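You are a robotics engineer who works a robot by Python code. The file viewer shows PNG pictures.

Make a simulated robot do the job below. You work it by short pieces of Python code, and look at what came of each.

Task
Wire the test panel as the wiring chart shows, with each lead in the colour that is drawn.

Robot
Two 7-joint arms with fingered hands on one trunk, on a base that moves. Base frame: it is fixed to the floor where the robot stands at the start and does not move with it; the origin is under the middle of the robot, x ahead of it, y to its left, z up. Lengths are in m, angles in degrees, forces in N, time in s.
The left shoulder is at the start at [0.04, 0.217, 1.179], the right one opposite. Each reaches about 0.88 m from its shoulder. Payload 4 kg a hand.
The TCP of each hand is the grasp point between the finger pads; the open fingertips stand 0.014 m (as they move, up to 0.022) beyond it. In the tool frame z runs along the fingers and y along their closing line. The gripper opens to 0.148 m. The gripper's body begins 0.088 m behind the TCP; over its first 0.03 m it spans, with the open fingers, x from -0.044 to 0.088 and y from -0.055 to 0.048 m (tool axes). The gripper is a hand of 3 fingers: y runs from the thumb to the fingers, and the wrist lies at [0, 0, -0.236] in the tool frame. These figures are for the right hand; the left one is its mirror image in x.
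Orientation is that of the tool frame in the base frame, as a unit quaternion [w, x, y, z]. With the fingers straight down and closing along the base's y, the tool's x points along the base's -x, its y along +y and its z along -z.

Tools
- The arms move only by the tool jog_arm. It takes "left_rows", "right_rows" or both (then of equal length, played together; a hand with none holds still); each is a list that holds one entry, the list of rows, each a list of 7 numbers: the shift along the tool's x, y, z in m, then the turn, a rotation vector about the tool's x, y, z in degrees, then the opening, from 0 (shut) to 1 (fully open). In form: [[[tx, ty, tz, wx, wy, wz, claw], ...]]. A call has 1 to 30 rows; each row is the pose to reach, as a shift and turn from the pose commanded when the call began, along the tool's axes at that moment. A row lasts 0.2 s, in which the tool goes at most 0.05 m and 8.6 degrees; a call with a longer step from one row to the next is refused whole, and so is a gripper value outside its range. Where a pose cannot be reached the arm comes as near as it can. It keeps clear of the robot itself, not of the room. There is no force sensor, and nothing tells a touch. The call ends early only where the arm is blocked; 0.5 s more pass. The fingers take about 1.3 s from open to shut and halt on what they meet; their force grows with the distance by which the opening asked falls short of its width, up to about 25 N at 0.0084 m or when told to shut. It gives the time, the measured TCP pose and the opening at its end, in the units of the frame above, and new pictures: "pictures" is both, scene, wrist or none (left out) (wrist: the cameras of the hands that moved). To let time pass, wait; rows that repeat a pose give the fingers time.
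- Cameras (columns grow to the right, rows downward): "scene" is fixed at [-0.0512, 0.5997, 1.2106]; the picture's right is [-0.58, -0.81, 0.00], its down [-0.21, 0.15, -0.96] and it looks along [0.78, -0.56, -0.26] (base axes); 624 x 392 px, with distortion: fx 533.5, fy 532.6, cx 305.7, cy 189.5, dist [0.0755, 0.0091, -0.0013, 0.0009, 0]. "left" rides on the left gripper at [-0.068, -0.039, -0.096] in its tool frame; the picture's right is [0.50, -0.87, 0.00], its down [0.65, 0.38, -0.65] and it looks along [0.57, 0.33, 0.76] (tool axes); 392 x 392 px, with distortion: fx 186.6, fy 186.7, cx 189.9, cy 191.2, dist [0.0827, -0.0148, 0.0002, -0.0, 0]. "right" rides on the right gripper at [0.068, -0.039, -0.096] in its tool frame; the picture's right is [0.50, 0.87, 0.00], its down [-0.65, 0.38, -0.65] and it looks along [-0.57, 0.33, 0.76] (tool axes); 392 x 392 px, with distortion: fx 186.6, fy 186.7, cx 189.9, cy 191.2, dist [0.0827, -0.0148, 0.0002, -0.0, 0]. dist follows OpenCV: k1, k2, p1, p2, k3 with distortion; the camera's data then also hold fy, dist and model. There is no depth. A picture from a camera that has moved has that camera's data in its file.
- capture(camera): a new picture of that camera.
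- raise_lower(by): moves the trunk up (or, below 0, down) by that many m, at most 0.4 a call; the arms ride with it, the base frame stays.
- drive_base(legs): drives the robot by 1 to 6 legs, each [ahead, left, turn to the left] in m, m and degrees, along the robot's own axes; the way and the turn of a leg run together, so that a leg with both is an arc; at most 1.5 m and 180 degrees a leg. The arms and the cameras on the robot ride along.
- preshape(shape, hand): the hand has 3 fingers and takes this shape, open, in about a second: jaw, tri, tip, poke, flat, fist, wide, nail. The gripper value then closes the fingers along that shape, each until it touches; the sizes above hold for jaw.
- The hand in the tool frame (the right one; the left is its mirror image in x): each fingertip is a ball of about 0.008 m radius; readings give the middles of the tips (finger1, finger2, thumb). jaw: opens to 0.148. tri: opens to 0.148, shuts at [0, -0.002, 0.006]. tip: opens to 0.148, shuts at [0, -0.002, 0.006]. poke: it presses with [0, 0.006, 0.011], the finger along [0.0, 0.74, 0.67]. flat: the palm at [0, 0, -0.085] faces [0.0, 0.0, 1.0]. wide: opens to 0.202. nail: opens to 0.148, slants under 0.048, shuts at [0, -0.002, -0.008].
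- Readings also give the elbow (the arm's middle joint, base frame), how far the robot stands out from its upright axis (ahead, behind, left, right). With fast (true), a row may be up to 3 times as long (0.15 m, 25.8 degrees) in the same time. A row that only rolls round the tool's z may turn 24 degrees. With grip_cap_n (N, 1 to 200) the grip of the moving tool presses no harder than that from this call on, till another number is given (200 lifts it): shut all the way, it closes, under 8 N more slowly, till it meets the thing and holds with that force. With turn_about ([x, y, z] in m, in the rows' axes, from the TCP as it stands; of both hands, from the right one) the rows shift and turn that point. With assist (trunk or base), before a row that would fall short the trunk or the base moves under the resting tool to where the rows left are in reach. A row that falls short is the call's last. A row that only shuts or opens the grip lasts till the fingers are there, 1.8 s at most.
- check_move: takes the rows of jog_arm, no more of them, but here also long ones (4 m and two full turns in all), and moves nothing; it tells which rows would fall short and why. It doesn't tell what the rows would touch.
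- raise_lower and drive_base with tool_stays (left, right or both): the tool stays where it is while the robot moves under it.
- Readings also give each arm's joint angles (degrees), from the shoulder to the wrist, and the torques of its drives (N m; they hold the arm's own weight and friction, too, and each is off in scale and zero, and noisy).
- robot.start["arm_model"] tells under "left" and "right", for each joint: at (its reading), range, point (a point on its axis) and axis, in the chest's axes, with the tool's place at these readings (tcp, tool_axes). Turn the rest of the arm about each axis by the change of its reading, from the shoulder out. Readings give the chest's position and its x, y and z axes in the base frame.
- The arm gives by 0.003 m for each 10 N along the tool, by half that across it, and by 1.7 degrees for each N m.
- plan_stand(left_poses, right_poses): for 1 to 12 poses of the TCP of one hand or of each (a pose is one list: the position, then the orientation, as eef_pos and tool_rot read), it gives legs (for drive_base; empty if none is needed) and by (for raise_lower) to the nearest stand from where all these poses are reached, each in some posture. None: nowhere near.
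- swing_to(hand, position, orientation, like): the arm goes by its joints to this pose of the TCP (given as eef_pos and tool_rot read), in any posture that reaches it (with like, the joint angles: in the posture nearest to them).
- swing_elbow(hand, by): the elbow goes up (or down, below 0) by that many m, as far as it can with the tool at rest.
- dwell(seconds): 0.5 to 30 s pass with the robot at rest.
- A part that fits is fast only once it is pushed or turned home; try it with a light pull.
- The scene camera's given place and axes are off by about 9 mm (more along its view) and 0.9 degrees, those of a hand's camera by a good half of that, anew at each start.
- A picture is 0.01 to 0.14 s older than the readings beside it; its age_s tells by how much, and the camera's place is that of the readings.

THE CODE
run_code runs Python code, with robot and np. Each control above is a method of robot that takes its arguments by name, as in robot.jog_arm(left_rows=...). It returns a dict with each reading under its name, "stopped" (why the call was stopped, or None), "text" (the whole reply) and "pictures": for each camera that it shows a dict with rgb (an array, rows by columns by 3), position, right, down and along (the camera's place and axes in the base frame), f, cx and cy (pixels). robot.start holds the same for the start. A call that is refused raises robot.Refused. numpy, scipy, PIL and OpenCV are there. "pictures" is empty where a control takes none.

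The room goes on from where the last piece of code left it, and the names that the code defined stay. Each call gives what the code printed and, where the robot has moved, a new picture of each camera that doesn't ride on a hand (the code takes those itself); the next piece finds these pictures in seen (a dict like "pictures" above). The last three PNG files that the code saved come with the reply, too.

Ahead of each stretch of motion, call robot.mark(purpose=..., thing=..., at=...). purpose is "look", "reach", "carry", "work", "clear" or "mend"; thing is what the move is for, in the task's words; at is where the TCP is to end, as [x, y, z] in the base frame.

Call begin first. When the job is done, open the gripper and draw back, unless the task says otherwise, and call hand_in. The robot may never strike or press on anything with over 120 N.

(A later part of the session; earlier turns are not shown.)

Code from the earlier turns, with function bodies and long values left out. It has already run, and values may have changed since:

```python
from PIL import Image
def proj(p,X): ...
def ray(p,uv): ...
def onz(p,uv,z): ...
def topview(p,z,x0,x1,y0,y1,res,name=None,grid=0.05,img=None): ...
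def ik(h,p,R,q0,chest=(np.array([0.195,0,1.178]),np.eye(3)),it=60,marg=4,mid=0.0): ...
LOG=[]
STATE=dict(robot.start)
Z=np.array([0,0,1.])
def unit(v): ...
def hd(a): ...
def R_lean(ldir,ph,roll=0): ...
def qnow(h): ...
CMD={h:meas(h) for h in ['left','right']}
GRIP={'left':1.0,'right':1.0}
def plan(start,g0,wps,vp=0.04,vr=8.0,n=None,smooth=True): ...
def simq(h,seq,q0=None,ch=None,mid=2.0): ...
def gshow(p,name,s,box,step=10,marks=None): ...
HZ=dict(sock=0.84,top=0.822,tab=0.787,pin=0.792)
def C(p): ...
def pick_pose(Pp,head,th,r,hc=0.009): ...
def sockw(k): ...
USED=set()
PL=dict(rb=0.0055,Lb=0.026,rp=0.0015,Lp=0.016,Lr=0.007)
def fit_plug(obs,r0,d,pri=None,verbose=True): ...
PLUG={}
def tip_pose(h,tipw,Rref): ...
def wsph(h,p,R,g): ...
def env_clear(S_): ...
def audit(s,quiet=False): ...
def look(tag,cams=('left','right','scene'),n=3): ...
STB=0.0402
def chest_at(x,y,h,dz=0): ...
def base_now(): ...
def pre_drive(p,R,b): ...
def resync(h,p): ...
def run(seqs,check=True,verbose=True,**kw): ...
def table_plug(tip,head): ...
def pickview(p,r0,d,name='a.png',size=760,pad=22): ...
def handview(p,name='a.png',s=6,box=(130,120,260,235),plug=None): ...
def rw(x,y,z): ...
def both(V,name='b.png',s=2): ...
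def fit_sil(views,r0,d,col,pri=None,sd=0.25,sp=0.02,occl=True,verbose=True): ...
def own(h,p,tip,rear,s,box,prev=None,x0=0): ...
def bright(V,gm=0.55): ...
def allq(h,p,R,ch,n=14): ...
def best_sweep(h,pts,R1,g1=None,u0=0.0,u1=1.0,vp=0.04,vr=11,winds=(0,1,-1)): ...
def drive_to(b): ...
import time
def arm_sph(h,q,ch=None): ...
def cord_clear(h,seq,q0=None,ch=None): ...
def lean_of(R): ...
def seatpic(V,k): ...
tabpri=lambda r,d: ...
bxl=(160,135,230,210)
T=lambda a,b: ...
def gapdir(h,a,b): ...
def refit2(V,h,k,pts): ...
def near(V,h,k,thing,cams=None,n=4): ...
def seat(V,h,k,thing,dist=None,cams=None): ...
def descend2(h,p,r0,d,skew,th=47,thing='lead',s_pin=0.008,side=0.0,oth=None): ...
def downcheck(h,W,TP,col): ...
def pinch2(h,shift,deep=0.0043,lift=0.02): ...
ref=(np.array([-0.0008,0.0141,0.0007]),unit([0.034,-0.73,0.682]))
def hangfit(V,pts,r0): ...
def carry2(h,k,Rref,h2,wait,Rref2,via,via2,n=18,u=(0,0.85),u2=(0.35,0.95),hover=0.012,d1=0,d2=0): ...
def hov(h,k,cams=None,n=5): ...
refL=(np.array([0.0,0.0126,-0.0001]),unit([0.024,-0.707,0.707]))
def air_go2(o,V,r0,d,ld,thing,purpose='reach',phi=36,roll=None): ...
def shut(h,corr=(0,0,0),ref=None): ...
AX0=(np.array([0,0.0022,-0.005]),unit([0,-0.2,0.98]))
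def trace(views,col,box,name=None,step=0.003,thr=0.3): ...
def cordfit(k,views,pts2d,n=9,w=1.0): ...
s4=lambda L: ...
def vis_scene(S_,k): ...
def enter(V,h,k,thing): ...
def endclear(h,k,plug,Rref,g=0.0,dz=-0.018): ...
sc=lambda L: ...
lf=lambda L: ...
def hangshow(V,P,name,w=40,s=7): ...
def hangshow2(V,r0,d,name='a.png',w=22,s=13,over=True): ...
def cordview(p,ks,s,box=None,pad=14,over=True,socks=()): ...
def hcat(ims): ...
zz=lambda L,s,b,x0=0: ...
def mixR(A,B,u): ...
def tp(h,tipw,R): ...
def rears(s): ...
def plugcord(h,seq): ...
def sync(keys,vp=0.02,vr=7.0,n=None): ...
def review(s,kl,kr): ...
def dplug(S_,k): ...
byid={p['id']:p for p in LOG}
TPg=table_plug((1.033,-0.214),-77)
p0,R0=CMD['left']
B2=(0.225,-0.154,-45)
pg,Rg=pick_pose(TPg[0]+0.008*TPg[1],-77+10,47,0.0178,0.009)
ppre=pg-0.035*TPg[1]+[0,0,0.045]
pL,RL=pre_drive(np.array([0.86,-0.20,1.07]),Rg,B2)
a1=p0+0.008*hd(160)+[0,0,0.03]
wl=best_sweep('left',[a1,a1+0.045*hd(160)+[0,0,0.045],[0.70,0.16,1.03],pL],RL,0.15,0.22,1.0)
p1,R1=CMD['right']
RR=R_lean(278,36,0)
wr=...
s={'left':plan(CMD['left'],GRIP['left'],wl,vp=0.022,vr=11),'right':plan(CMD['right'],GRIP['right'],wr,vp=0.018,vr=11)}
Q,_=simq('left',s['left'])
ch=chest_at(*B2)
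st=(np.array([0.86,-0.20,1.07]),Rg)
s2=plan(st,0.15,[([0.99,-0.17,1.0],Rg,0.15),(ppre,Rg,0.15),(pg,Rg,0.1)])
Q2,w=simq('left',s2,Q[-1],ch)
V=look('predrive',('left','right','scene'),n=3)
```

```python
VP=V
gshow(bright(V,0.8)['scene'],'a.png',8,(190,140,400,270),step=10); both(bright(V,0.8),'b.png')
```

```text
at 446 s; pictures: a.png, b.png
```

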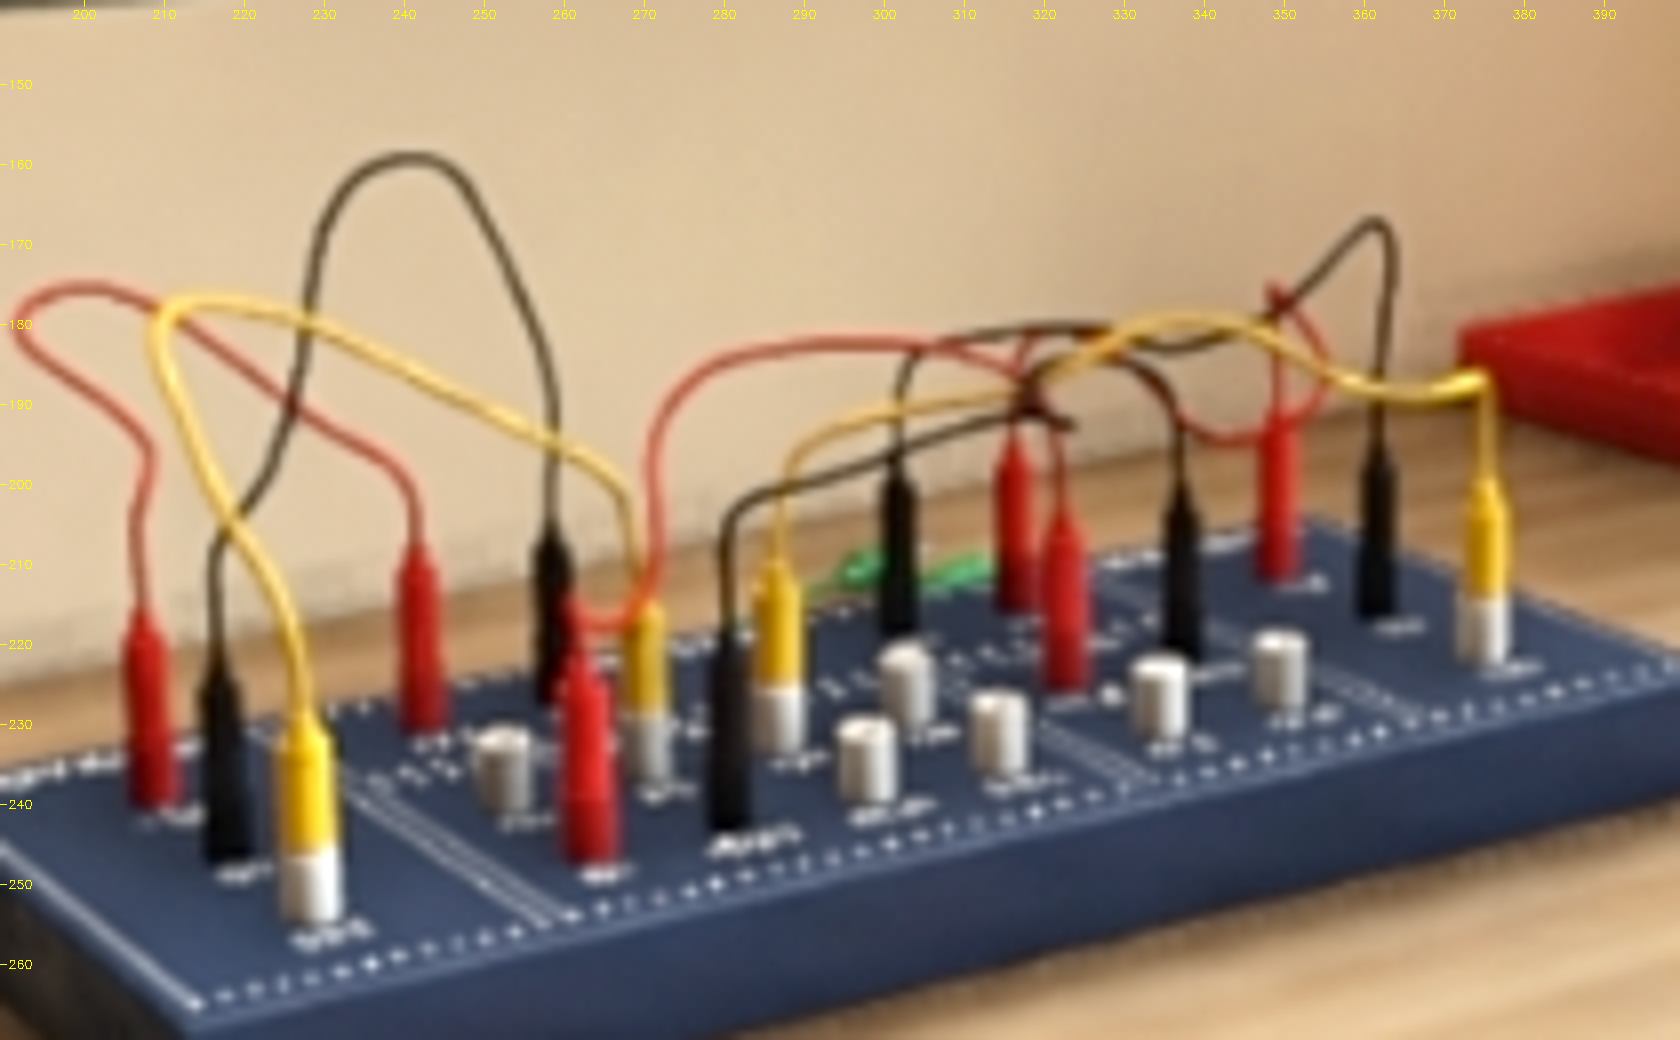

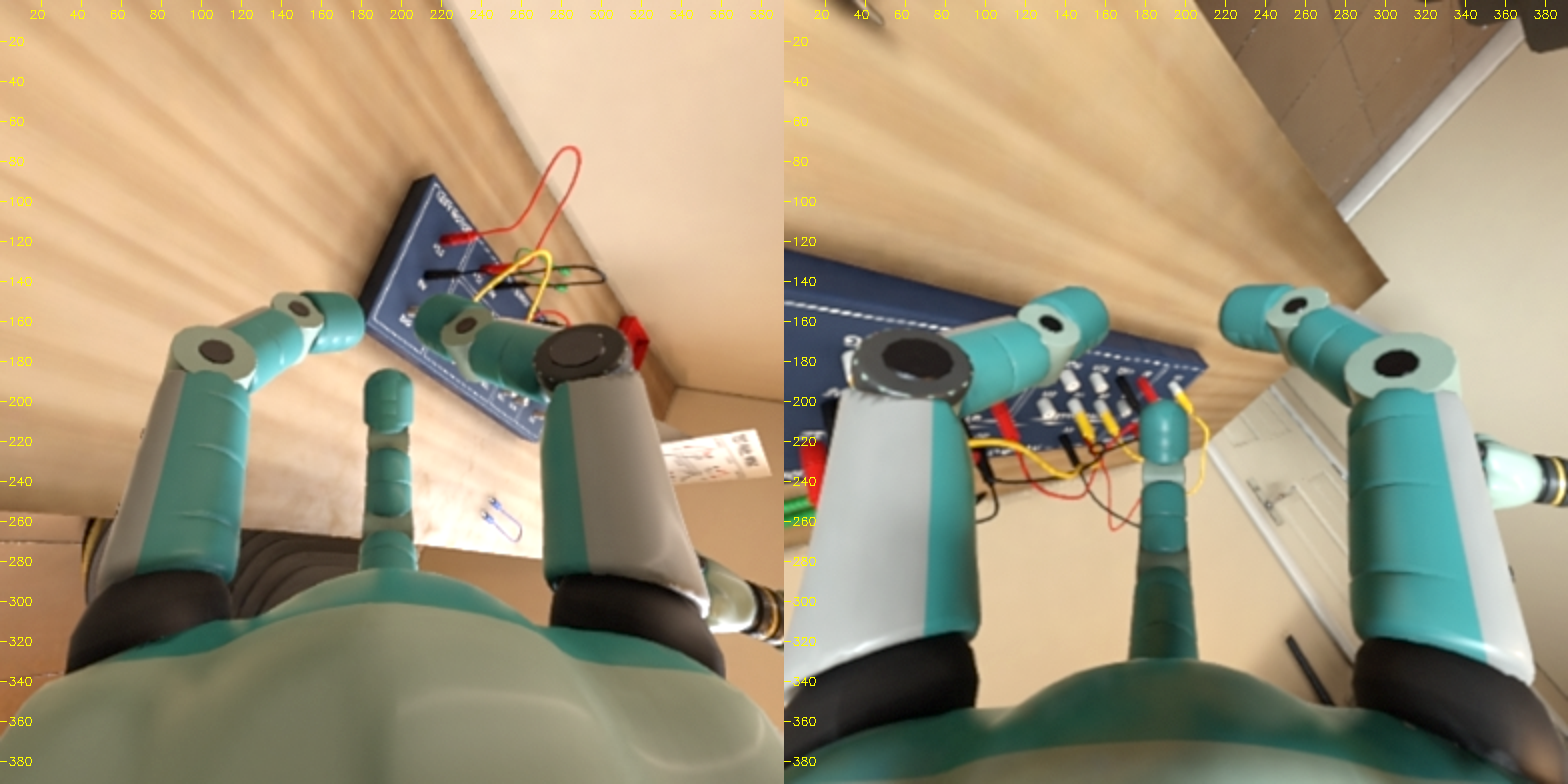

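```python
robot.mark(purpose='reach',thing='green lead',at=list(ppre))
drive_to(B2)
V=look('over',('left','right','scene'),n=3); VO=V; both(bright(V,0.8),'b.png'); print(CMD['left'][0],qnow('left'))
```

```text
drive 1 legs -> [0.2227, -0.152, -45.1] None
lock 344 left lines 131 socks [] med 0.09 dp [0.4 0.2 0.9] [ 0.03 -0.01  0.02]
   cam pose - CMD [-0.4 -0.1  0.5]
lock 345 right lines 0 socks ['D3', 'D9'] med 0.19 dp [-0.3  0.3  0. ] [0.01 0.01 0.09]
   cam pose - CMD [ 0.9 -1.9 -1.1]
[ 0.8576 -0.1994  1.0699] [  83.5   91.5  -76.3  119.4 -107.8   57.5   -6.8]
at 449 s; pictures: scene, b.png
```

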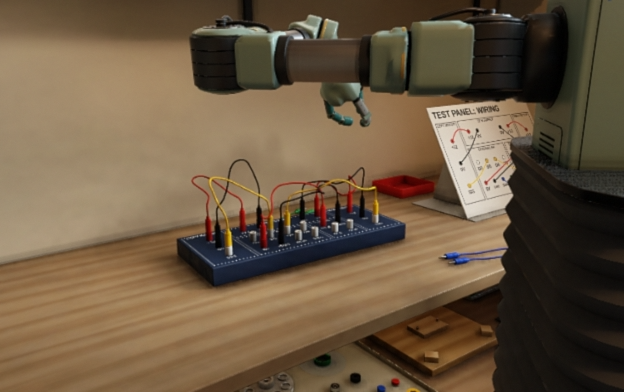

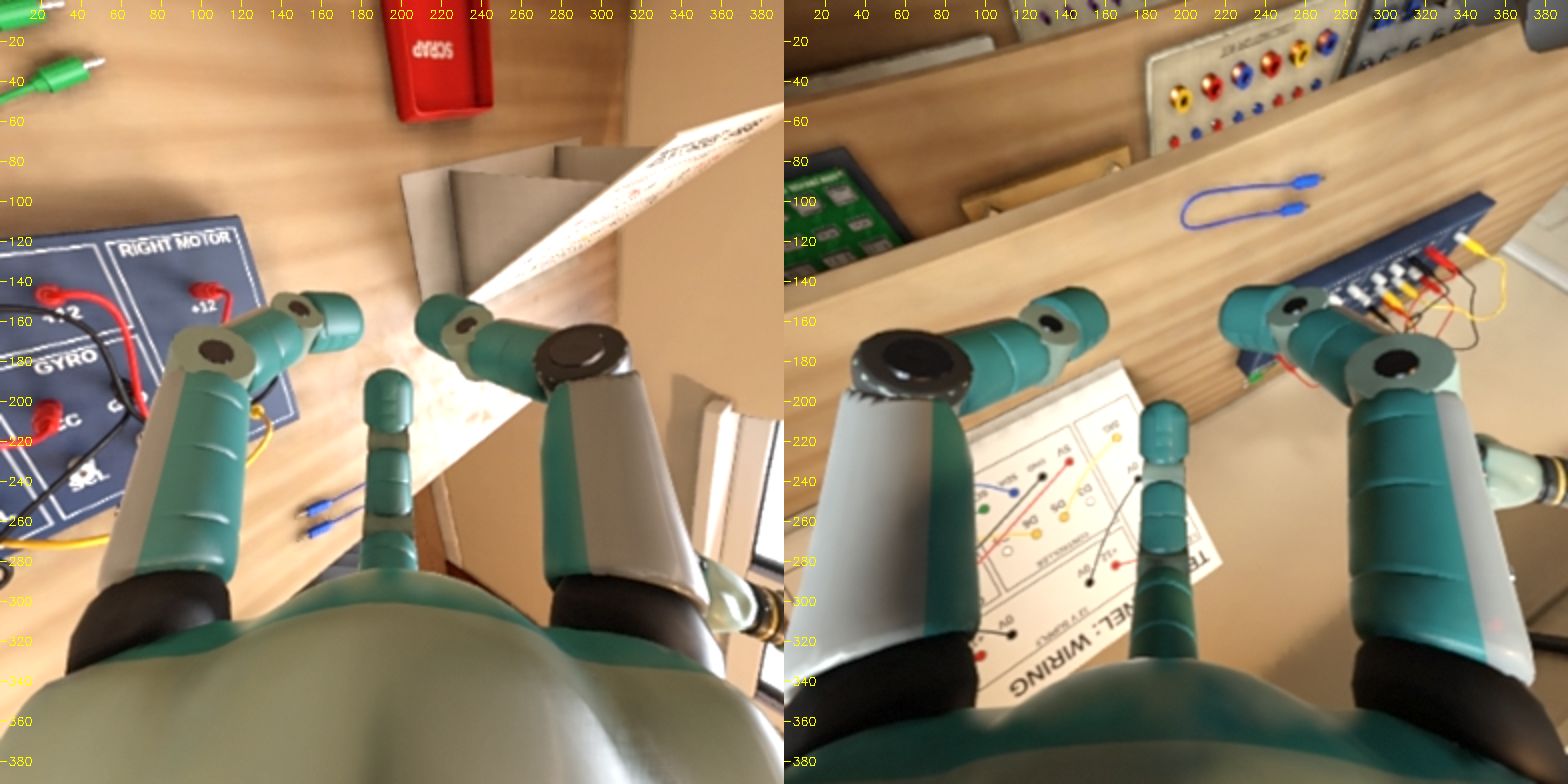

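```python
q=C(V['left']); tA=np.ravel(onz(q,np.array([49.5,31.0]),HZ['pin'])); cA=np.ravel(onz(q,np.array([1.0,49.5]),HZ['pin'])); d=unit(tA-cA); print(tA,np.degrees(np.arctan2(d[1],d[0])))
TP=(tA-STB*d,d); head=np.degrees(np.arctan2(d[1],d[0])); resync('left',V['left'])
pg,Rg=pick_pose(TP[0]+0.008*TP[1],head+10,47,0.0178,0.009); ppre=pg-0.03*TP[1]+[0,0,0.045]
s={'left':plan(CMD['left'],GRIP['left'],[([0.965,-0.175,1.01],Rg,0.15),(ppre+[-0.004,0,0.05],Rg,0.15),(ppre,Rg,0.15)],vp=0.03)}; audit(s); cord_clear('left',s['left']); print(env_clear(wsph('left',ppre,Rg,0.15)),env_clear(wsph('left',pg,Rg,0.12)))
```

```text
[ 1.0324 -0.2122  0.8054] -71.9382955936054
rows 12 hand-hand 0.477 at 0 tcp sep max 0.7
  left env (0.0291, 'panel', 11) ik 0.0 [ 47.  75. -66.  73. -72.  33. -51.]
left cords {'redL': (0.08, 11, 30), 'blkL': (0.021, 11, 34), 'redR': (0.033, 8, 6), 'blkR': (0.028, 11, 27), 'yelL': (0.071, 11, 35), 'yelR': (0.087, 11, 30), 'redM': (0.052, 11, 35)}
{'tab': 0.0458, 'wall': 0.0429, 'panel': 0.0291} {'tab': 0.0016, 'wall': 0.0336, 'panel': 0.0183}
at 449 s; pictures: none, as the robot has not moved
```

```python
TP=(tA-STB*hd(-75),hd(-75)); pg,Rg=pick_pose(TP[0]+0.008*TP[1],-65,47,0.0178,0.009); ppre=pg-0.03*TP[1]+[0,0,0.045]
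s={'left':plan(CMD['left'],GRIP['left'],[([0.965,-0.175,1.01],Rg,0.15),(ppre+[-0.004,0,0.05],Rg,0.15),(ppre,Rg,0.15)],vp=0.03)}
robot.mark(purpose='reach',thing='green lead',at=list(ppre)); run(s)
V=look('prepick',('left',),n=3); TP=fit_sil([C(V['left'])],*TP,'green',pri=tabpri); print(np.degrees(np.arctan2(TP[1][1],TP[1][0]))); pickview(bright(V,0.8)['left'],*TP,pad=30)
```

```text
left t 452.3 pos [ 1.0169 -0.155   0.865 ] err mm [-0.2 -1.2  0.3] deg [-0.1  0.1 -0. ] gap 0.0234 
   q [56.3, 75.1, -77.8, 69.9, -59.5, 34.7, -63.5] tips [[-0.0161, 0.0088, 0.0061], [0.0164, 0.0096, 0.0055], [0.0002, -0.0191, 0.0054]]
lock 347 left lines 33 socks [] med 0.1 dp [ 1.  -0.7 -0. ] [-0.04 -0.01  0.03]
   cam pose - CMD [ 0.2 -0.1 -0.2]
sil fit rear [ 1.0219 -0.1736  0.8054] d [ 0.281 -0.96  -0.   ]
-73.66798348363567
8 (133, 104, 227, 198)
at 452 s; pictures: scene, a.png
```

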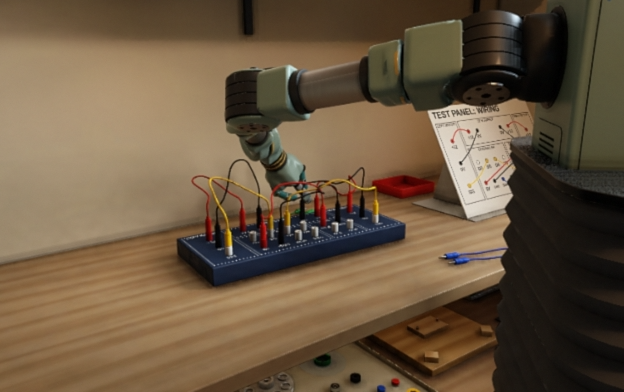

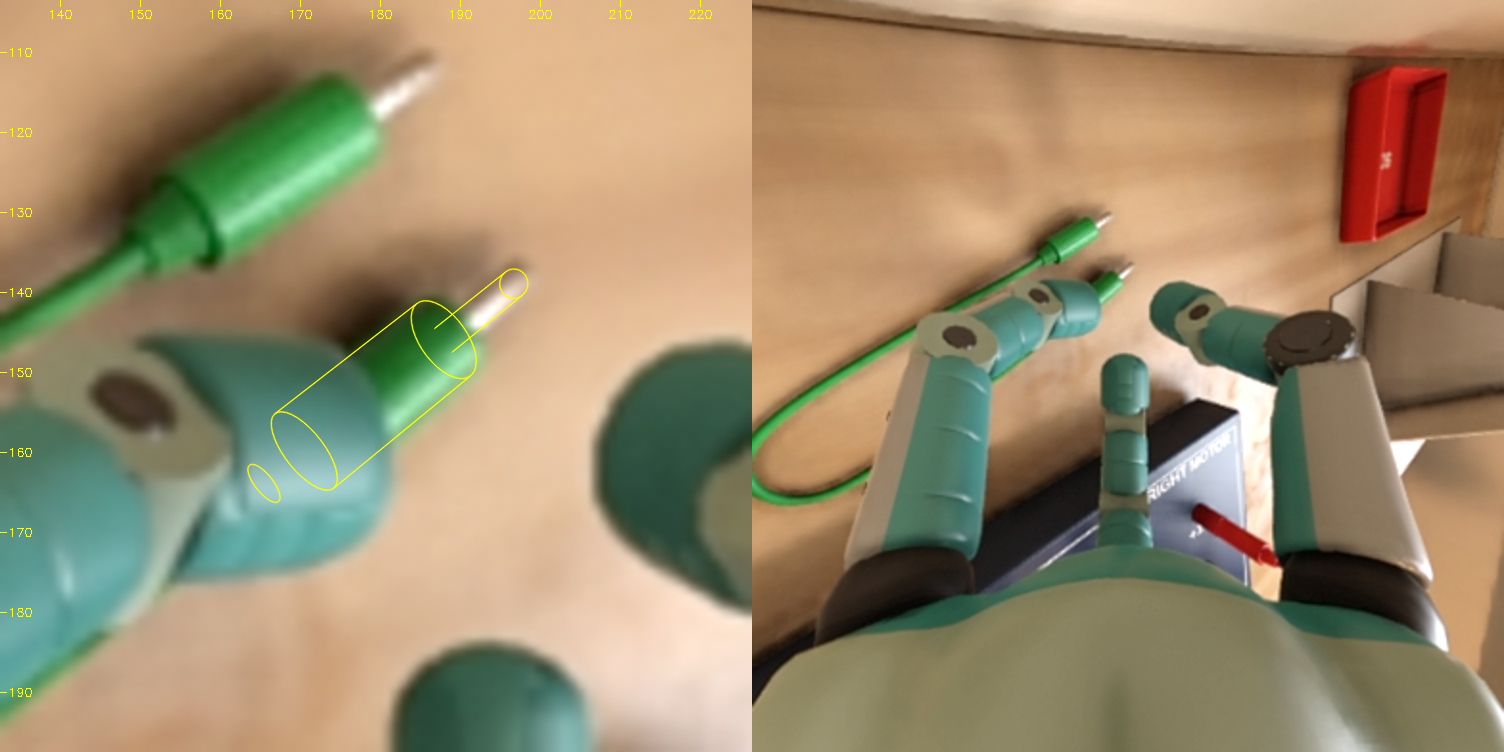

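```python
W=descend2('left',V['left'],TP[0],TP[1],9,thing='green lead'); sh=downcheck('left',W,TP,'green'); print(sh)
```

```text
lock 348 left lines 0 socks [] med None dp [0. 0. 0.] [0. 0. 0.]
   cam pose - CMD [-0.5  0.6 -0. ]
plug rear in tool (by pose) [-1.4 16.5  3.3] [[-0.0147, 0.0081, 0.0064], [0.0154, 0.0087, 0.0068], [0.0002, -0.0176, 0.0056]]
pinch along 7.3 lateral 1.6 height 9.0 mm
[-0.0006 -0.0007  0.    ]
at 454 s; pictures: scene, a.png
```

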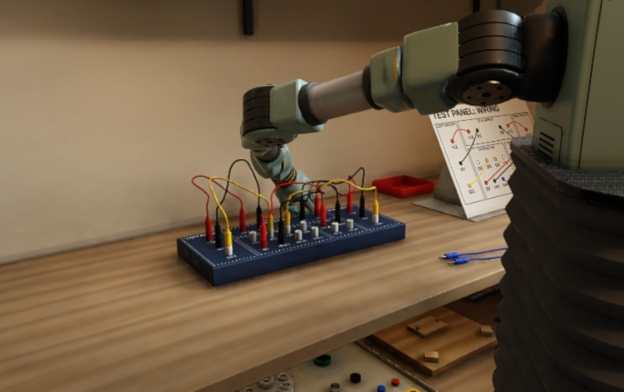

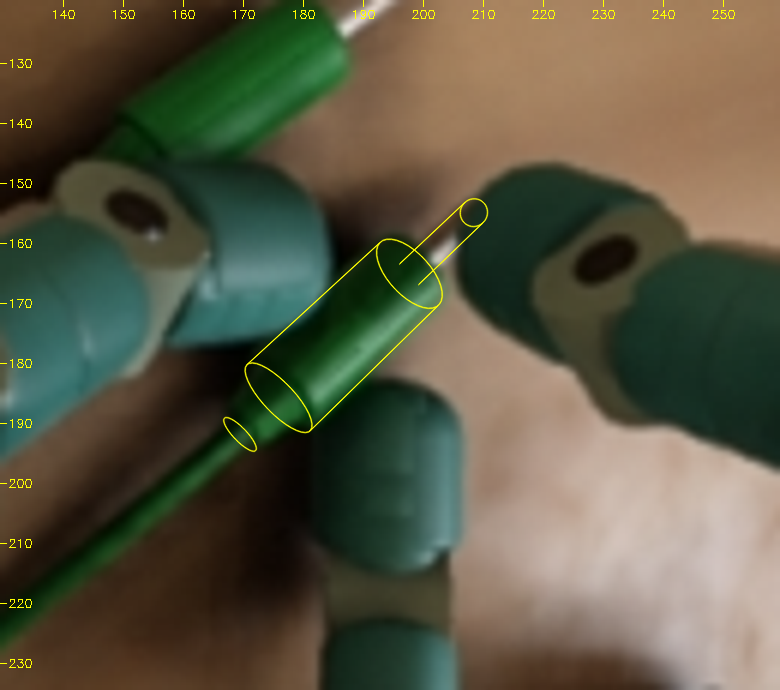

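```python
pa=pinch2('left',sh); handview(bright({'left':pa},0.7)['left'],'a.png',10,bxl,refL)
```

```text
[[-0.0095, 0.0005, 0.0034], [0.0097, 0.0012, 0.0035], [0.0002, -0.0059, 0.0013]] 0.0133 [11.54, 9.15, 3.98, -0.77, 0.14, -0.08, -0.03]
at 456 s; pictures: scene, a.png
```

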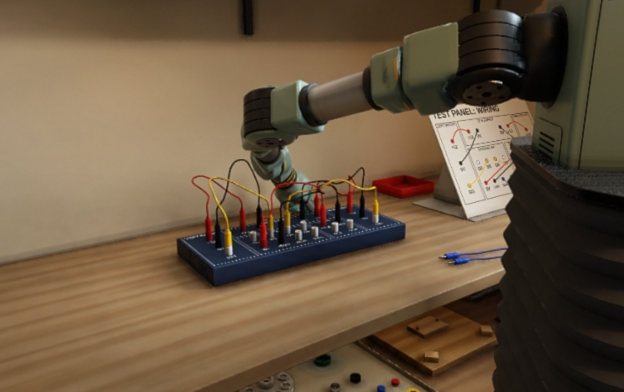

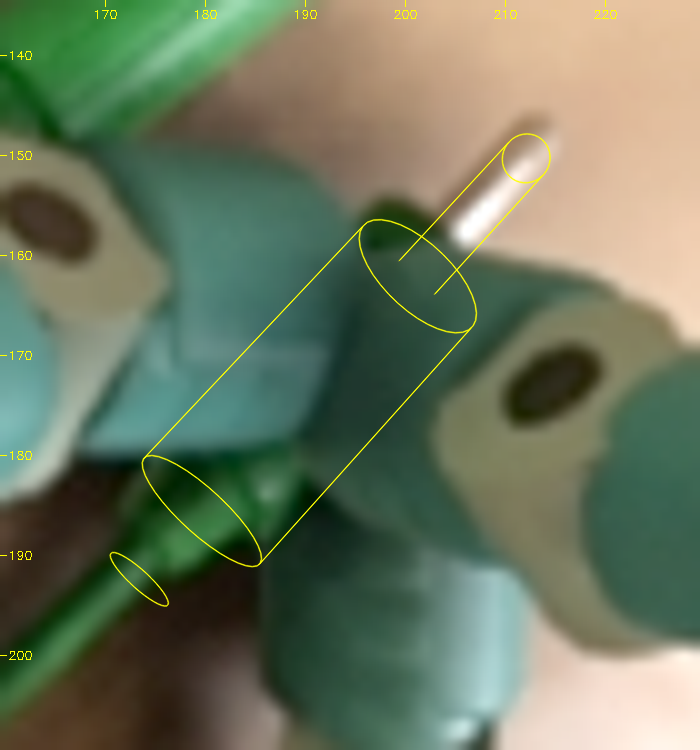

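```python
own('left',pa,(535,137),(210,502),10,bxl,prev=refL)
q=C(VO['scene']); dd=ray(q,np.array([248.,35.]))[0]; print('rail end',q['position']+dd*(1.105-q['position'][0])/dd[0])
def room(h,seq,q0=None,ch=None):
    Q,w=simq(h,seq,q0,ch); wall=[];shelf=[]
    for x,q in zip(seq,Q):
        S_=np.r_[wsph(h,*x),arm_sph(h,q,ch)]; wall.append((1.115-S_[:,0]-S_[:,3]).min())
        shelf.append((np.hypot(np.maximum(0.86-S_[:,0],0),np.maximum(1.385-S_[:,2],0))-S_[:,3]).min())
    print('wall',np.round(wall,3).min(),int(np.argmin(wall)),'shelf',np.round(shelf,3).min(),int(np.argmin(shelf)))
hb=base_now()[1]; p0,R0=CMD['left']; PH=rw(0.475,0.18,1.135); print(PH)
Rm=R_lean(98,52); Rh=R_lean(108+hb,50)
w1=best_sweep('left',[p0+[0,0.003,0.04],[1.012,-0.183,0.97],[0.995,-0.215,1.075],[0.955,-0.29,1.12],[0.87,-0.325,1.13]],Rm,0,0.2,1.0)
w2=[(PH,Rh,0)]
a=plan(CMD['left'],0,w1+w2,vp=0.028,vr=11); s={'left':a}; audit(s); cord_clear('left',a); room('left',a)
Q,_=simq('left',a); print(Q[::4].round(0))
```

```text
rear [-0.1 11.6  0.3] d [-0.004 -0.719  0.695] phi 46.0 tipball [ -0.3 -17.3  28.2] sd 1.01 res [-0.1  0.1  0.1 -0.1 -0.2  0.3 -0.6 -0.2 -0.2 -0.1 -0.5  0.2]
rail end [ 1.105  -0.0703  1.2485]
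[ 0.6856 -0.3614  1.135 ]
left roll -169 ik 0.0
rows 27 hand-hand 0.269 at 26 tcp sep max 0.703
  left env (0.0116, 'tab', 0) ik 0.0 [ 85.  63. -65. 113. -86.  74. 136.]
left cords {'redL': (0.076, 0, 34), 'blkL': (0.013, 0, 35), 'redR': (0.042, 0, 27), 'blkR': (0.038, 0, 28), 'yelL': (0.064, 0, 36), 'yelR': (0.064, 0, 35), 'redM': (0.029, 0, 36)}
wall 0.029 0 shelf 0.061 18
[[ 54.  68. -78.  62. -58.  33. -66.]
 [ 65.  76. -77.  75. -76.  42. -36.]
 [ 74.  77. -72.  78. -84.  57.  10.]
 [ 81.  73. -69.  81. -92.  67.  59.]
 [ 84.  70. -67.  90. -97.  68. 116.]
 [ 82.  70. -64. 104. -97.  68. 149.]
 [ 83.  66. -64. 111. -89.  73. 139.]]
at 456 s; pictures: none, as the robot has not moved
```

```python
b=plan(CMD['right'],GRIP['right'],[(rw(0.45,-0.005,0.945),R_lean(278+hb,36,0),0.3)],vp=0.02)
s={'left':a,'right':[(CMD['right'][0],CMD['right'][1],GRIP['right'])]*(len(a)-len(b))+b}; audit(s)
robot.mark(purpose='carry',thing='green lead',at=list(PH)); run(s)
V=look('hangchk',('left','right','scene'),n=1); print(STATE['left_fingertips'],STATE['left_finger_gap']); both(bright(V,0.8),'a.png')
```

```text
rows 27 hand-hand 0.203 at 26 tcp sep max 0.703
  left env (0.0116, 'tab', 0) ik 0.0 [ 85.  63. -65. 113. -86.  74. 136.]
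  right env (0.1148, 'tab', 26) ik 0.0 [  77.   34.  -83.  106. -103.   71.  129.]
left t 462.1 pos [ 0.6845 -0.3628  1.133 ] err mm [-1.1 -1.4 -2. ] deg [ 0.1  0.1 -0.3] gap 0.0135 
   q [98.8, 65.4, -83.5, 113.8, -77.5, 65.4, 134.8] tips [[-0.0095, 0.0005, 0.0034], [0.0097, 0.0012, 0.0035], [-0.0009, -0.0043, 0.0001]]
right t 462.1 pos [ 0.5398 -0.4761  0.9465] err mm [ 2.9 -1.8  1.5] deg [-0.  -0.1 -0.2] gap 0.0419 
   q [99.3, 31.8, -114.2, 107.5, -76.7, 43.8, 130.4] tips [[0.0259, 0.0147, 0.0059], [-0.0268, 0.0147, 0.0059], [0.0, -0.0297, 0.0057]]
lock 350 left lines 0 socks [] med None dp [0. 0. 0.] [0. 0. 0.]
   cam pose - CMD [-0.4  0.5 -1.8]
lock 351 right lines 0 socks ['D3'] med 0.14 dp [-0.3  0.2 -0.2] [-0.02  0.03  0.06]
   cam pose - CMD [ 1.4 -1.6 -0.1]
[[-0.0095, 0.0005, 0.0034], [0.0097, 0.0012, 0.0035], [-0.0009, -0.0043, 0.0001]] 0.0135
at 463 s; pictures: scene, a.png
```

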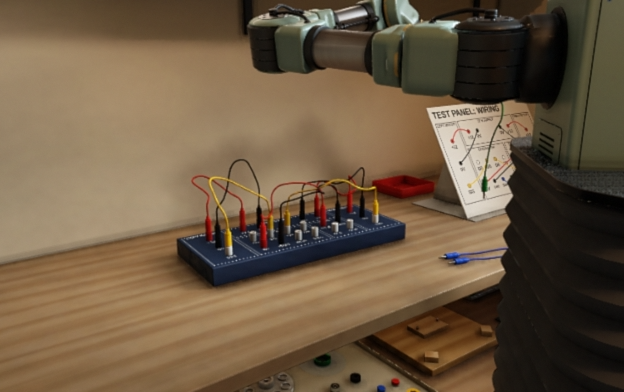

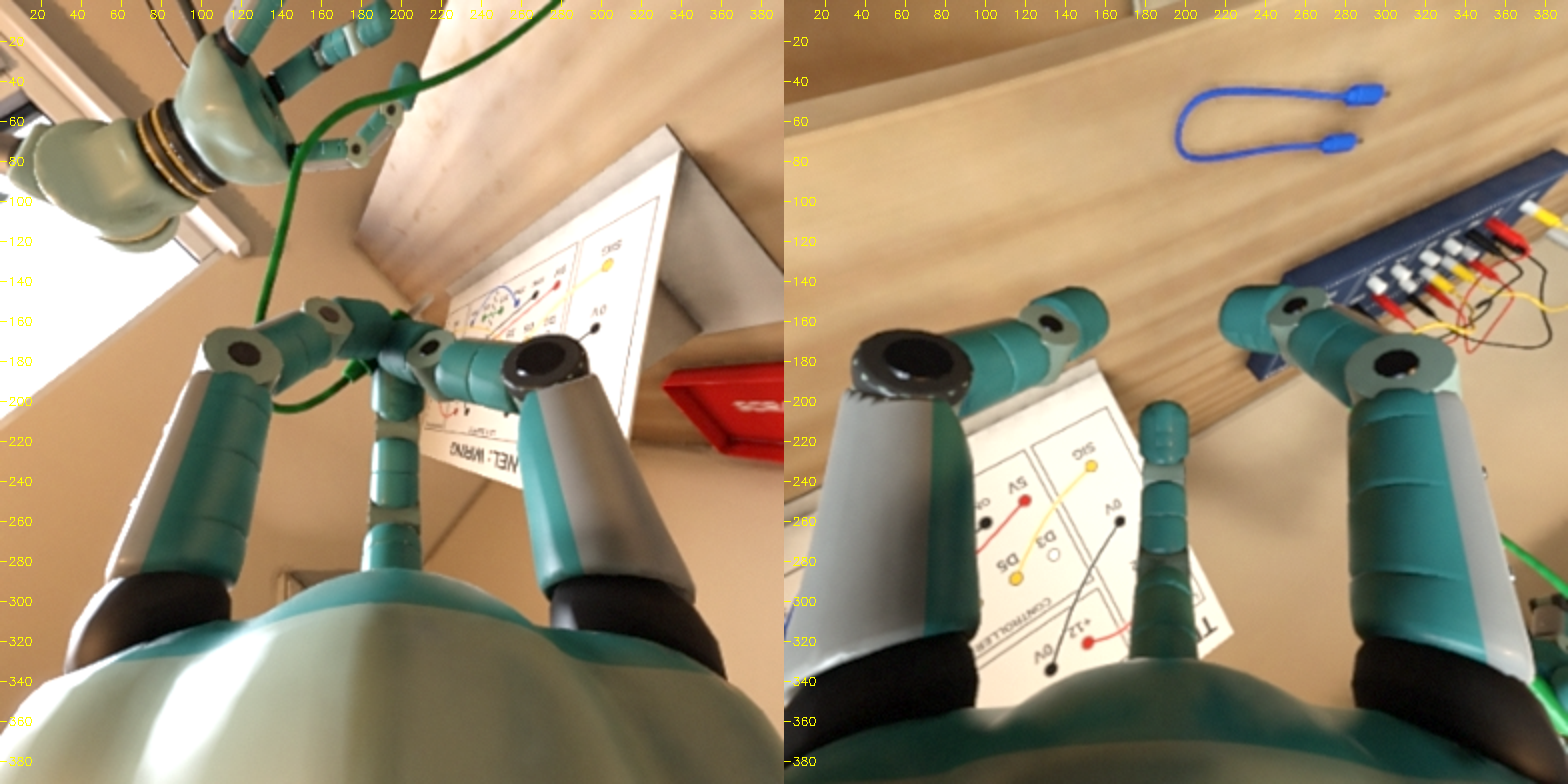

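```python
sv=dict(PLUG); PLUG['right']=AX0
def qat(h,p,R,b,q3):
    q0=np.array([85,45,q3,95,-95,45,150.]) if h=='left' else np.array([100,17,q3,73,-78,58,140.])
    q,ep,er=ik(h,p,R,q0,chest_at(*b),it=60,mid=0.0); return q.round(0),round(ep*1000+er,1)
for by in (-0.02,-0.06,-0.10,-0.14):
    b=(0.218,by,0); print('base y',by)
    for ld in (112,122):
        p,R=tip_pose('left',sockw('SCL')-[0,0,0.016],R_lean(ld,45)); print('  L',round(lean_of(R)),qat('left',p,R,b,-95),env_clear(wsph('left',p,R,0.2)))
    for ld in (235,250):
        p,R=tip_pose('right',sockw('gSCL')-[0,0,0.016],R_lean(ld,16,0)); print('  R',round(lean_of(R)%360),qat('right',p,R,b,-120),env_clear(wsph('right',p,R,0.2)))
```

```text
base y -0.02
  L 112 (array([  78.,   31.,  -98.,   92., -104.,   36.,  162.]), np.float64(0.0)) {'tab': 0.0444, 'wall': 0.2772, 'SDA': 0.0004}
  L 122 (array([  57.,   29.,  -67.,   99., -138.,   62.,  168.]), np.float64(0.0)) {'tab': 0.0444, 'wall': 0.2841, 'panel': 0.0052}
  R 235 (array([ 104.,   15., -130.,   84.,  -83.,   53.,  168.]), np.float64(0.8)) {'tab': 0.0586, 'wall': 0.2681, 'gV': -0.0064}
  R 250 (array([ 102.,   17., -126.,   81.,  -83.,   58.,  148.]), np.float64(0.1)) {'tab': 0.0586, 'wall': 0.2663, 'gV': -0.0063}
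base y -0.06
  L 112 (array([ 77.,  36., -97.,  93., -99.,  37., 154.]), np.float64(0.0)) {'tab': 0.0444, 'wall': 0.2772, 'SDA': 0.0004}
  L 122 (array([  60.,   35.,  -72.,  100., -131.,   56.,  168.]), np.float64(0.0)) {'tab': 0.0444, 'wall': 0.2841, 'panel': 0.0052}
  R 235 (array([ 106.,    8., -135.,   81.,  -75.,   49.,  168.]), np.float64(1.7)) {'tab': 0.0586, 'wall': 0.2681, 'gV': -0.0064}
  R 250 (array([ 101.,   11., -125.,   78.,  -82.,   58.,  150.]), np.float64(0.2)) {'tab': 0.0586, 'wall': 0.2663, 'gV': -0.0063}
base y -0.1
  L 112 (array([ 76.,  41., -95.,  93., -93.,  38., 145.]), np.float64(0.0)) {'tab': 0.0444, 'wall': 0.2772, 'SDA': 0.0004}
  L 122 (array([  66.,   42.,  -81.,  101., -121.,   47.,  168.]), np.float64(0.0)) {'tab': 0.0444, 'wall': 0.2841, 'panel': 0.0052}
  R 235 (array([ 107.,    1., -137.,   77.,  -69.,   47.,  168.]), np.float64(1.4)) {'tab': 0.0586, 'wall': 0.2681, 'gV': -0.0064}
  R 250 (array([ 100.,    6., -125.,   74.,  -81.,   59.,  152.]), np.float64(0.0)) {'tab': 0.0586, 'wall': 0.2663, 'gV': -0.0063}
base y -0.14
  L 112 (array([ 75.,  45., -94.,  93., -88.,  40., 136.]), np.float64(0.0)) {'tab': 0.0444, 'wall': 0.2772, 'SDA': 0.0004}
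  L 122 (array([  77.,   46.,  -98.,  100., -107.,   34.,  167.]), np.float64(0.0)) {'tab': 0.0444, 'wall': 0.2841, 'panel': 0.0052}
  R 235 (array([ 105.,   -4., -136.,   71.,  -67.,   50.,  168.]), np.float64(1.2)) {'tab': 0.0586, 'wall': 0.2681, 'gV': -0.0064}
  R 250 (array([  99.,    0., -124.,   68.,  -80.,   61.,  152.]), np.float64(0.0)) {'tab': 0.0586, 'wall': 0.2663, 'gV': -0.0063}
at 463 s; pictures: none, as the robot has not moved
```

```python
def crowd(h,k,Rref,used,g,dz=-0.0155):
    p,R=tip_pose(h,sockw(k)+[0,0,dz],Rref); S_=wsph(h,p,R,g); D={u:dplug(S_,u)[0] for u in used if u!=k}; u=min(D,key=D.get); return D[u],u
PLUG['right']=(np.array([0.0001,0.002,-0.0047]),unit([0,-0.27,0.96]))
print('right axial at gSCL')
for ld in range(230,331,10): print(ld,[crowd('right','gSCL',R_lean(ld,16,0),USED|{'SCL'},g) for g in (0,0.17,0.2)],crowd('right','gSCL',R_lean(ld,16,0),USED,0.2))
PLUG['left']=(np.array([-0.0001,0.002,-0.0047]),unit([0,-0.27,0.96]))
print('left axial at SDA')
for ld in range(30,151,10): print(ld,[crowd('left','SDA',R_lean(ld,16,0),USED|{'SCL','gSCL'},g) for g in (0,0.17,0.2)])
PLUG['right']=ref
print('right tilt at gSDA')
for ld in range(220,271,10): print(ld,[crowd('right','gSDA',R_lean(ld,45,0),USED|{'SCL','gSCL'},g) for g in (0,0.2)])
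PLUG['left']=sv['left']
print('left tilt at SCL')
for ld in range(100,141,10): print(ld,[crowd('left','SCL',R_lean(ld,45,0),USED|{'gSCL'},g) for g in (0,0.2)])
PLUG['right']=AX0
```

```text
right axial at gSCL
230 [(7.4, 'gV'), (1.0, 'gV'), (-0.3, 'gV')] (-0.3, 'gV')
240 [(5.5, 'gV'), (-2.1, 'gV'), (-3.6, 'gV')] (-3.6, 'gV')
250 [(5.3, 'gV'), (-1.6, 'gV'), (-3.0, 'gV')] (-3.0, 'gV')
260 [(6.5, 'gV'), (2.0, 'gV'), (1.3, 'gV')] (1.3, 'gV')
270 [(9.4, 'gV'), (7.2, 'gV'), (7.0, 'gV')] (7.0, 'gV')
280 [(13.3, 'gV'), (12.7, 'gV'), (12.6, 'gV')] (12.6, 'gV')
290 [(12.2, 'gG'), (10.2, 'gG'), (9.6, 'gG')] (9.6, 'gG')
300 [(5.0, 'gG'), (2.2, 'gG'), (1.8, 'gG')] (1.8, 'gG')
310 [(0.2, 'gG'), (-4.4, 'gG'), (-5.4, 'gG')] (-5.4, 'gG')
320 [(0.3, 'gG'), (-4.4, 'gG'), (-5.3, 'gG')] (-5.3, 'gG')
330 [(4.4, 'gV'), (2.4, 'gG'), (1.9, 'gG')] (1.9, 'gG')
left axial at SDA
30 [(1.4, 'D5'), (-4.2, 'SCL'), (-5.0, 'SCL')]
40 [(-0.4, 'D5'), (-5.3, 'D5'), (-6.3, 'D5')]
50 [(3.0, 'D5'), (-0.4, 'D5'), (-1.0, 'D5')]
60 [(2.0, 'GND'), (1.7, 'GND'), (2.0, 'GND')]
70 [(-3.0, 'GND'), (-5.1, 'GND'), (-4.9, 'GND')]
80 [(-9.7, 'GND'), (-10.5, 'GND'), (-10.5, 'GND')]
90 [(-11.0, 'GND'), (-10.5, 'GND'), (-10.5, 'GND')]
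100 [(-5.3, 'GND'), (-7.5, 'GND'), (-7.4, 'GND')]
110 [(0.1, 'GND'), (-2.3, 'D6'), (-3.9, 'D6')]
120 [(5.4, 'GND'), (-0.3, 'D6'), (-1.7, 'D6')]
130 [(6.3, 'SCL'), (1.8, 'SCL'), (1.0, 'SCL')]
140 [(2.8, 'SCL'), (-2.6, 'SCL'), (-3.4, 'SCL')]
150 [(0.7, 'SCL'), (-6.1, 'SCL'), (-6.9, 'SCL')]
right tilt at gSDA
220 [(20.3, 'gSCL'), (13.1, 'gSCL')]
230 [(23.0, 'gG'), (15.9, 'gG')]
240 [(16.9, 'Rsig'), (12.3, 'gG')]
250 [(5.3, 'Rsig'), (5.2, 'Rsig')]
260 [(-7.3, 'Rsig'), (-6.3, 'Rsig')]
270 [(-12.0, 'Rsig'), (-12.0, 'Rsig')]
left tilt at SCL
100 [(0.2, 'GND'), (0.4, 'GND')]
110 [(13.5, 'GND'), (12.5, 'D6')]
120 [(18.2, 'D6'), (13.0, 'D6')]
130 [(21.6, 'D6'), (14.7, 'D6')]
140 [(24.9, 'D6'), (17.5, 'D6')]
at 463 s; pictures: none, as the robot has not moved
```

```python
B0=(0.218,-0.09,0)
robot.mark(purpose='carry',thing='green lead',at=[0.693,0.09,1.135])
drive_to(B0); time.sleep(3.3)
V=look('hang11',('left','right','scene'),n=1); time.sleep(0.7); V2=look('hang11',('left','right','scene'),n=2)
both(bright(V2,0.8),'b.png'); Image.fromarray(hcat([gshow(V['scene'],None,6,(270,120,380,240)),gshow(V2['scene'],None,6,(270,120,380,240))])).save('a.png')
```

```text
drive 1 legs -> [0.2183, -0.089, -0.1] None
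lock 353 left lines 246 socks ['D3', 'D9', 'SDA', 'SCL', 'gSCL', 'gSDA'] med 0.16 dp [-1.  -0.4  0.3] [-0.05 -0.03 -0.  ]
   cam pose - CMD [-1.7  1.3 -0.1]
lock 354 right lines 130 socks ['D3', 'SDA', 'SCL'] med 0.14 dp [-1.1 -0.2  0.4] [ 0.   -0.01  0.01]
   cam pose - CMD [-0.   0.2 -0.1]
lock 356 left lines 245 socks ['D3', 'D9', 'SDA', 'SCL', 'gSCL', 'gSDA'] med 0.15 dp [-1.  -0.4  0.3] [-0.05 -0.02 -0.  ]
   cam pose - CMD [-1.6  1.3 -0.1]
lock 357 right lines 129 socks ['D3', 'SDA', 'SCL'] med 0.14 dp [-1.1 -0.2  0.4] [ 0.   -0.02  0.01]
   cam pose - CMD [-0.1  0.2 -0.1]
at 468 s; pictures: scene, b.png, a.png
```

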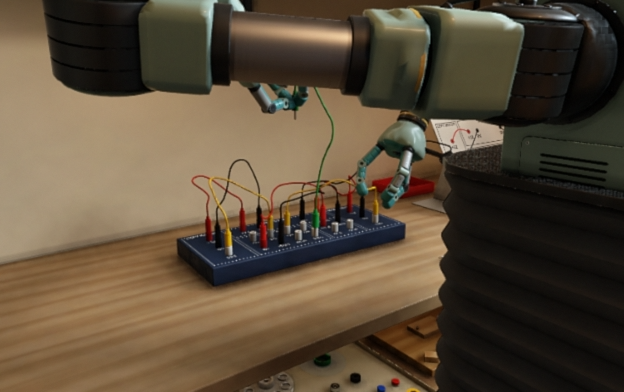

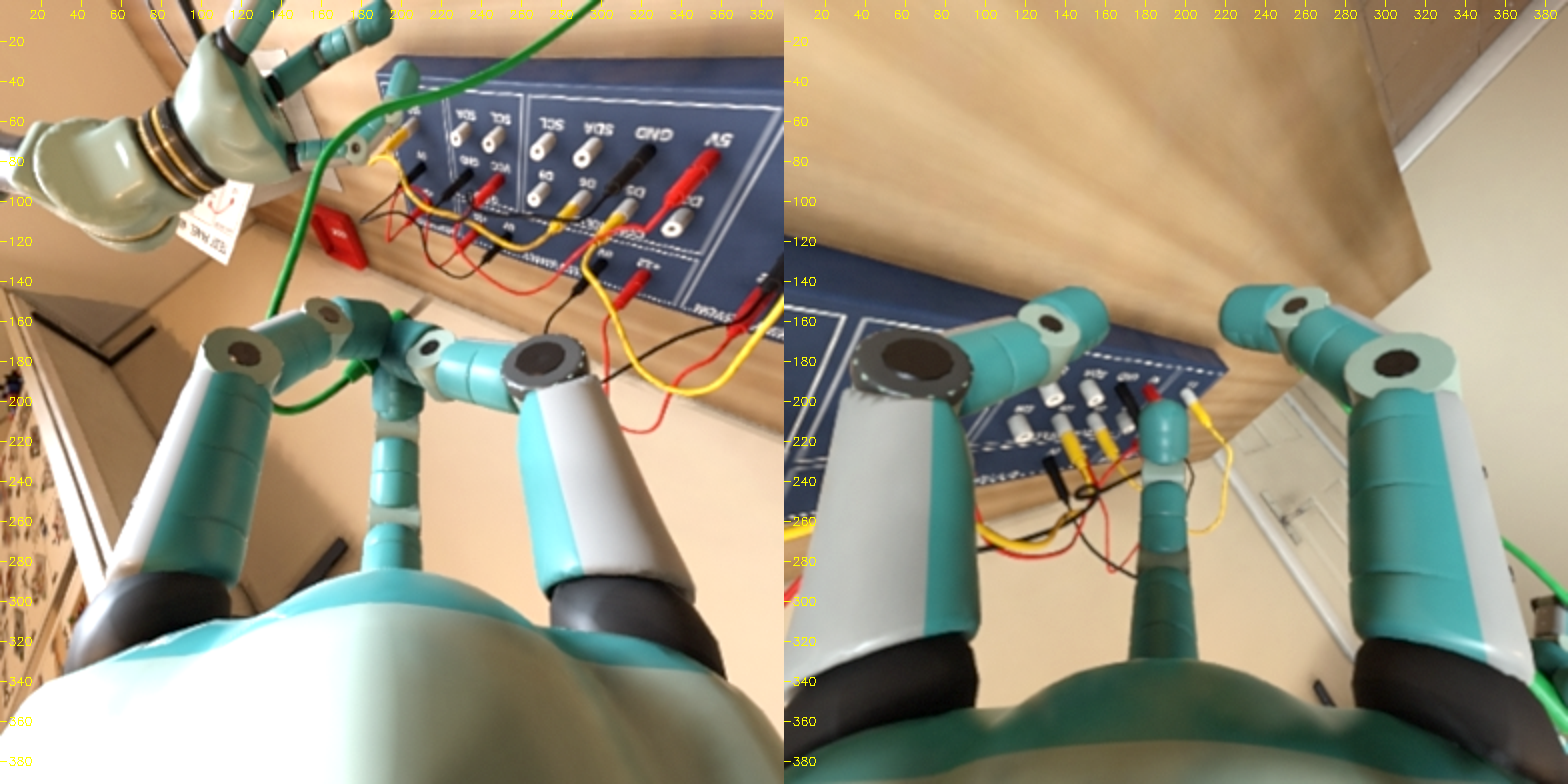

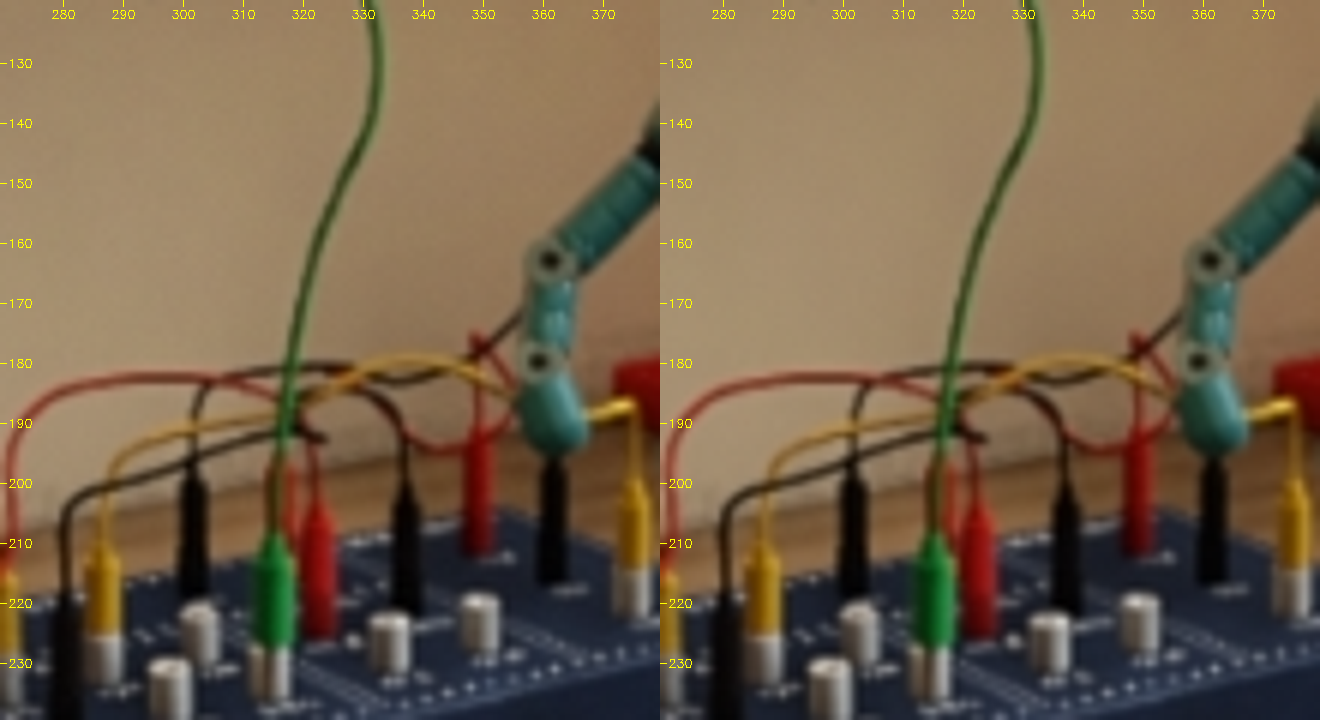

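```python
V=V2; qs=C(V['scene']); ql=C(V['left']); qr=C(V['right'])
sp=np.array([(332.3,130),(331,141),(327,149),(322.5,160),(319.5,172),(317.5,185),(316,200),(315.3,209)])
def cordpt(uvl):
    o=ql['position']; dl=ray(ql,np.array(uvl,float))[0]; ts=np.linspace(0.08,0.35,600); P_=o+ts[:,None]*dl; uv=proj(qs,P_)
    xs=np.interp(uv[:,1],sp[:,1],sp[:,0]); e=np.abs(uv[:,0]-xs)+100*((uv[:,1]<125)|(uv[:,1]>212)); i=e.argmin(); return P_[i].round(4),uv[i].round(1),e[i].round(2)
for u in ((294,1),(282,14),(260,27),(240,37),(210,46)): print(u,cordpt(u))
dr=ray(qs,np.array([315.2,219.0]))[0]
for t in np.linspace(0.92,1.0,9): P_=qs['position']+t*dr; print(P_.round(3),proj(qr,P_)[0].round(1),proj(ql,P_)[0].round(1))
gshow(bright(V,0.7)['right'],'a.png',12,(255,170,315,230))
```

```text
(294, 1) (array([0.6635, 0.0586, 0.9644]), array([316.2, 197.5]), np.float64(0.01))
(282, 14) (array([0.6673, 0.0543, 0.9736]), array([316.9, 191.6]), np.float64(0.02))
(260, 27) (array([0.6627, 0.0532, 1.0024]), array([318.9, 175.9]), np.float64(0.01))
(240, 37) (array([0.659 , 0.0503, 1.0239]), array([321.5, 163.9]), np.float64(0.01))
(210, 46) (array([0.6517, 0.0439, 1.0505]), array([327.1, 148.7]), np.float64(0.04))
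[0.65  0.071 0.931] [270.1 172.5] [339.  -50.9]
[0.657 0.066 0.928] [262.6 174.5] [330.1 -35.8]
[0.665 0.06  0.925] [255.3 176.6] [322.3 -22.5]
[0.673 0.054 0.922] [248.  178.6] [315.2 -10.6]
[0.68  0.049 0.919] [240.8 180.6] [309.    0.1]
[0.688 0.043 0.916] [233.7 182.6] [303.3   9.6]
[0.696 0.037 0.913] [226.6 184.6] [298.3  18.2]
[0.703 0.032 0.91 ] [219.5 186.5] [293.7  26. ]
[0.711 0.026 0.907] [212.5 188.5] [289.5  33.1]
at 468 s; pictures: a.png
```

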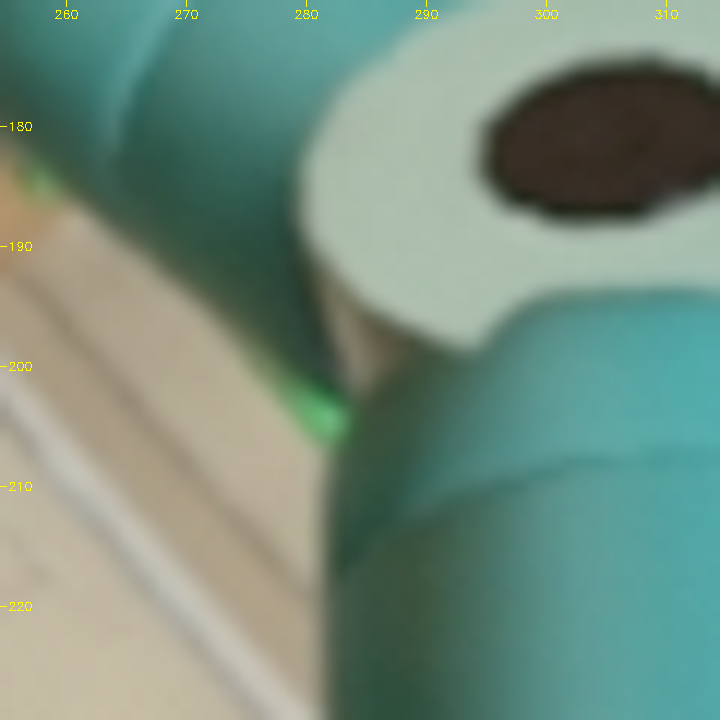

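```python
VH=V
r0,d=fit_plug([(qs,0,np.array([315.3,212.3]),0.5),(qs,PL['Lb'],np.array([315.0,226.8]),0.5),(qr,0,np.array([260.5,181.5]),1.0),(qr,'axis',np.array([281.5,204.5]),1.5),(qs,'axis',np.array([316.0,200.0]),1.0)],np.array([0.666,0.059,0.937]),-Z,lambda r,d:d[:2]/0.08)
W,pr=air_go2('right',V,r0,d,278,'green plug',roll=0)
```

```text
rear [665.   59.3 936.6] d [ 0.019  0.027 -0.999] phi 178.1 tipball [665.8  60.4 896.4] sd 2.52 res [ 0.3  0.8  0.1 -0.   0.4  1.2  0.  -0.2  0.2  0.3]
d in tool [-0.01 -0.58  0.81]
rows 11 hand-hand 0.089 at 10 tcp sep max 0.261
  right env (0.0989, 'GND', 8) ik 0.0 [  84.   12.  -96.   94. -100.   56.  145.]
lock 359 right lines 50 socks [] med 0.1 dp [-0.5  0.3 -0.2] [-0.    0.01  0.05]
   cam pose - CMD [ 0.6  0.1 -0.1]
(array([ 0.0007,  0.0053, -0.004 ]), array([-0.0119, -0.5814,  0.8135]))
at 471 s; pictures: scene, a.png
```

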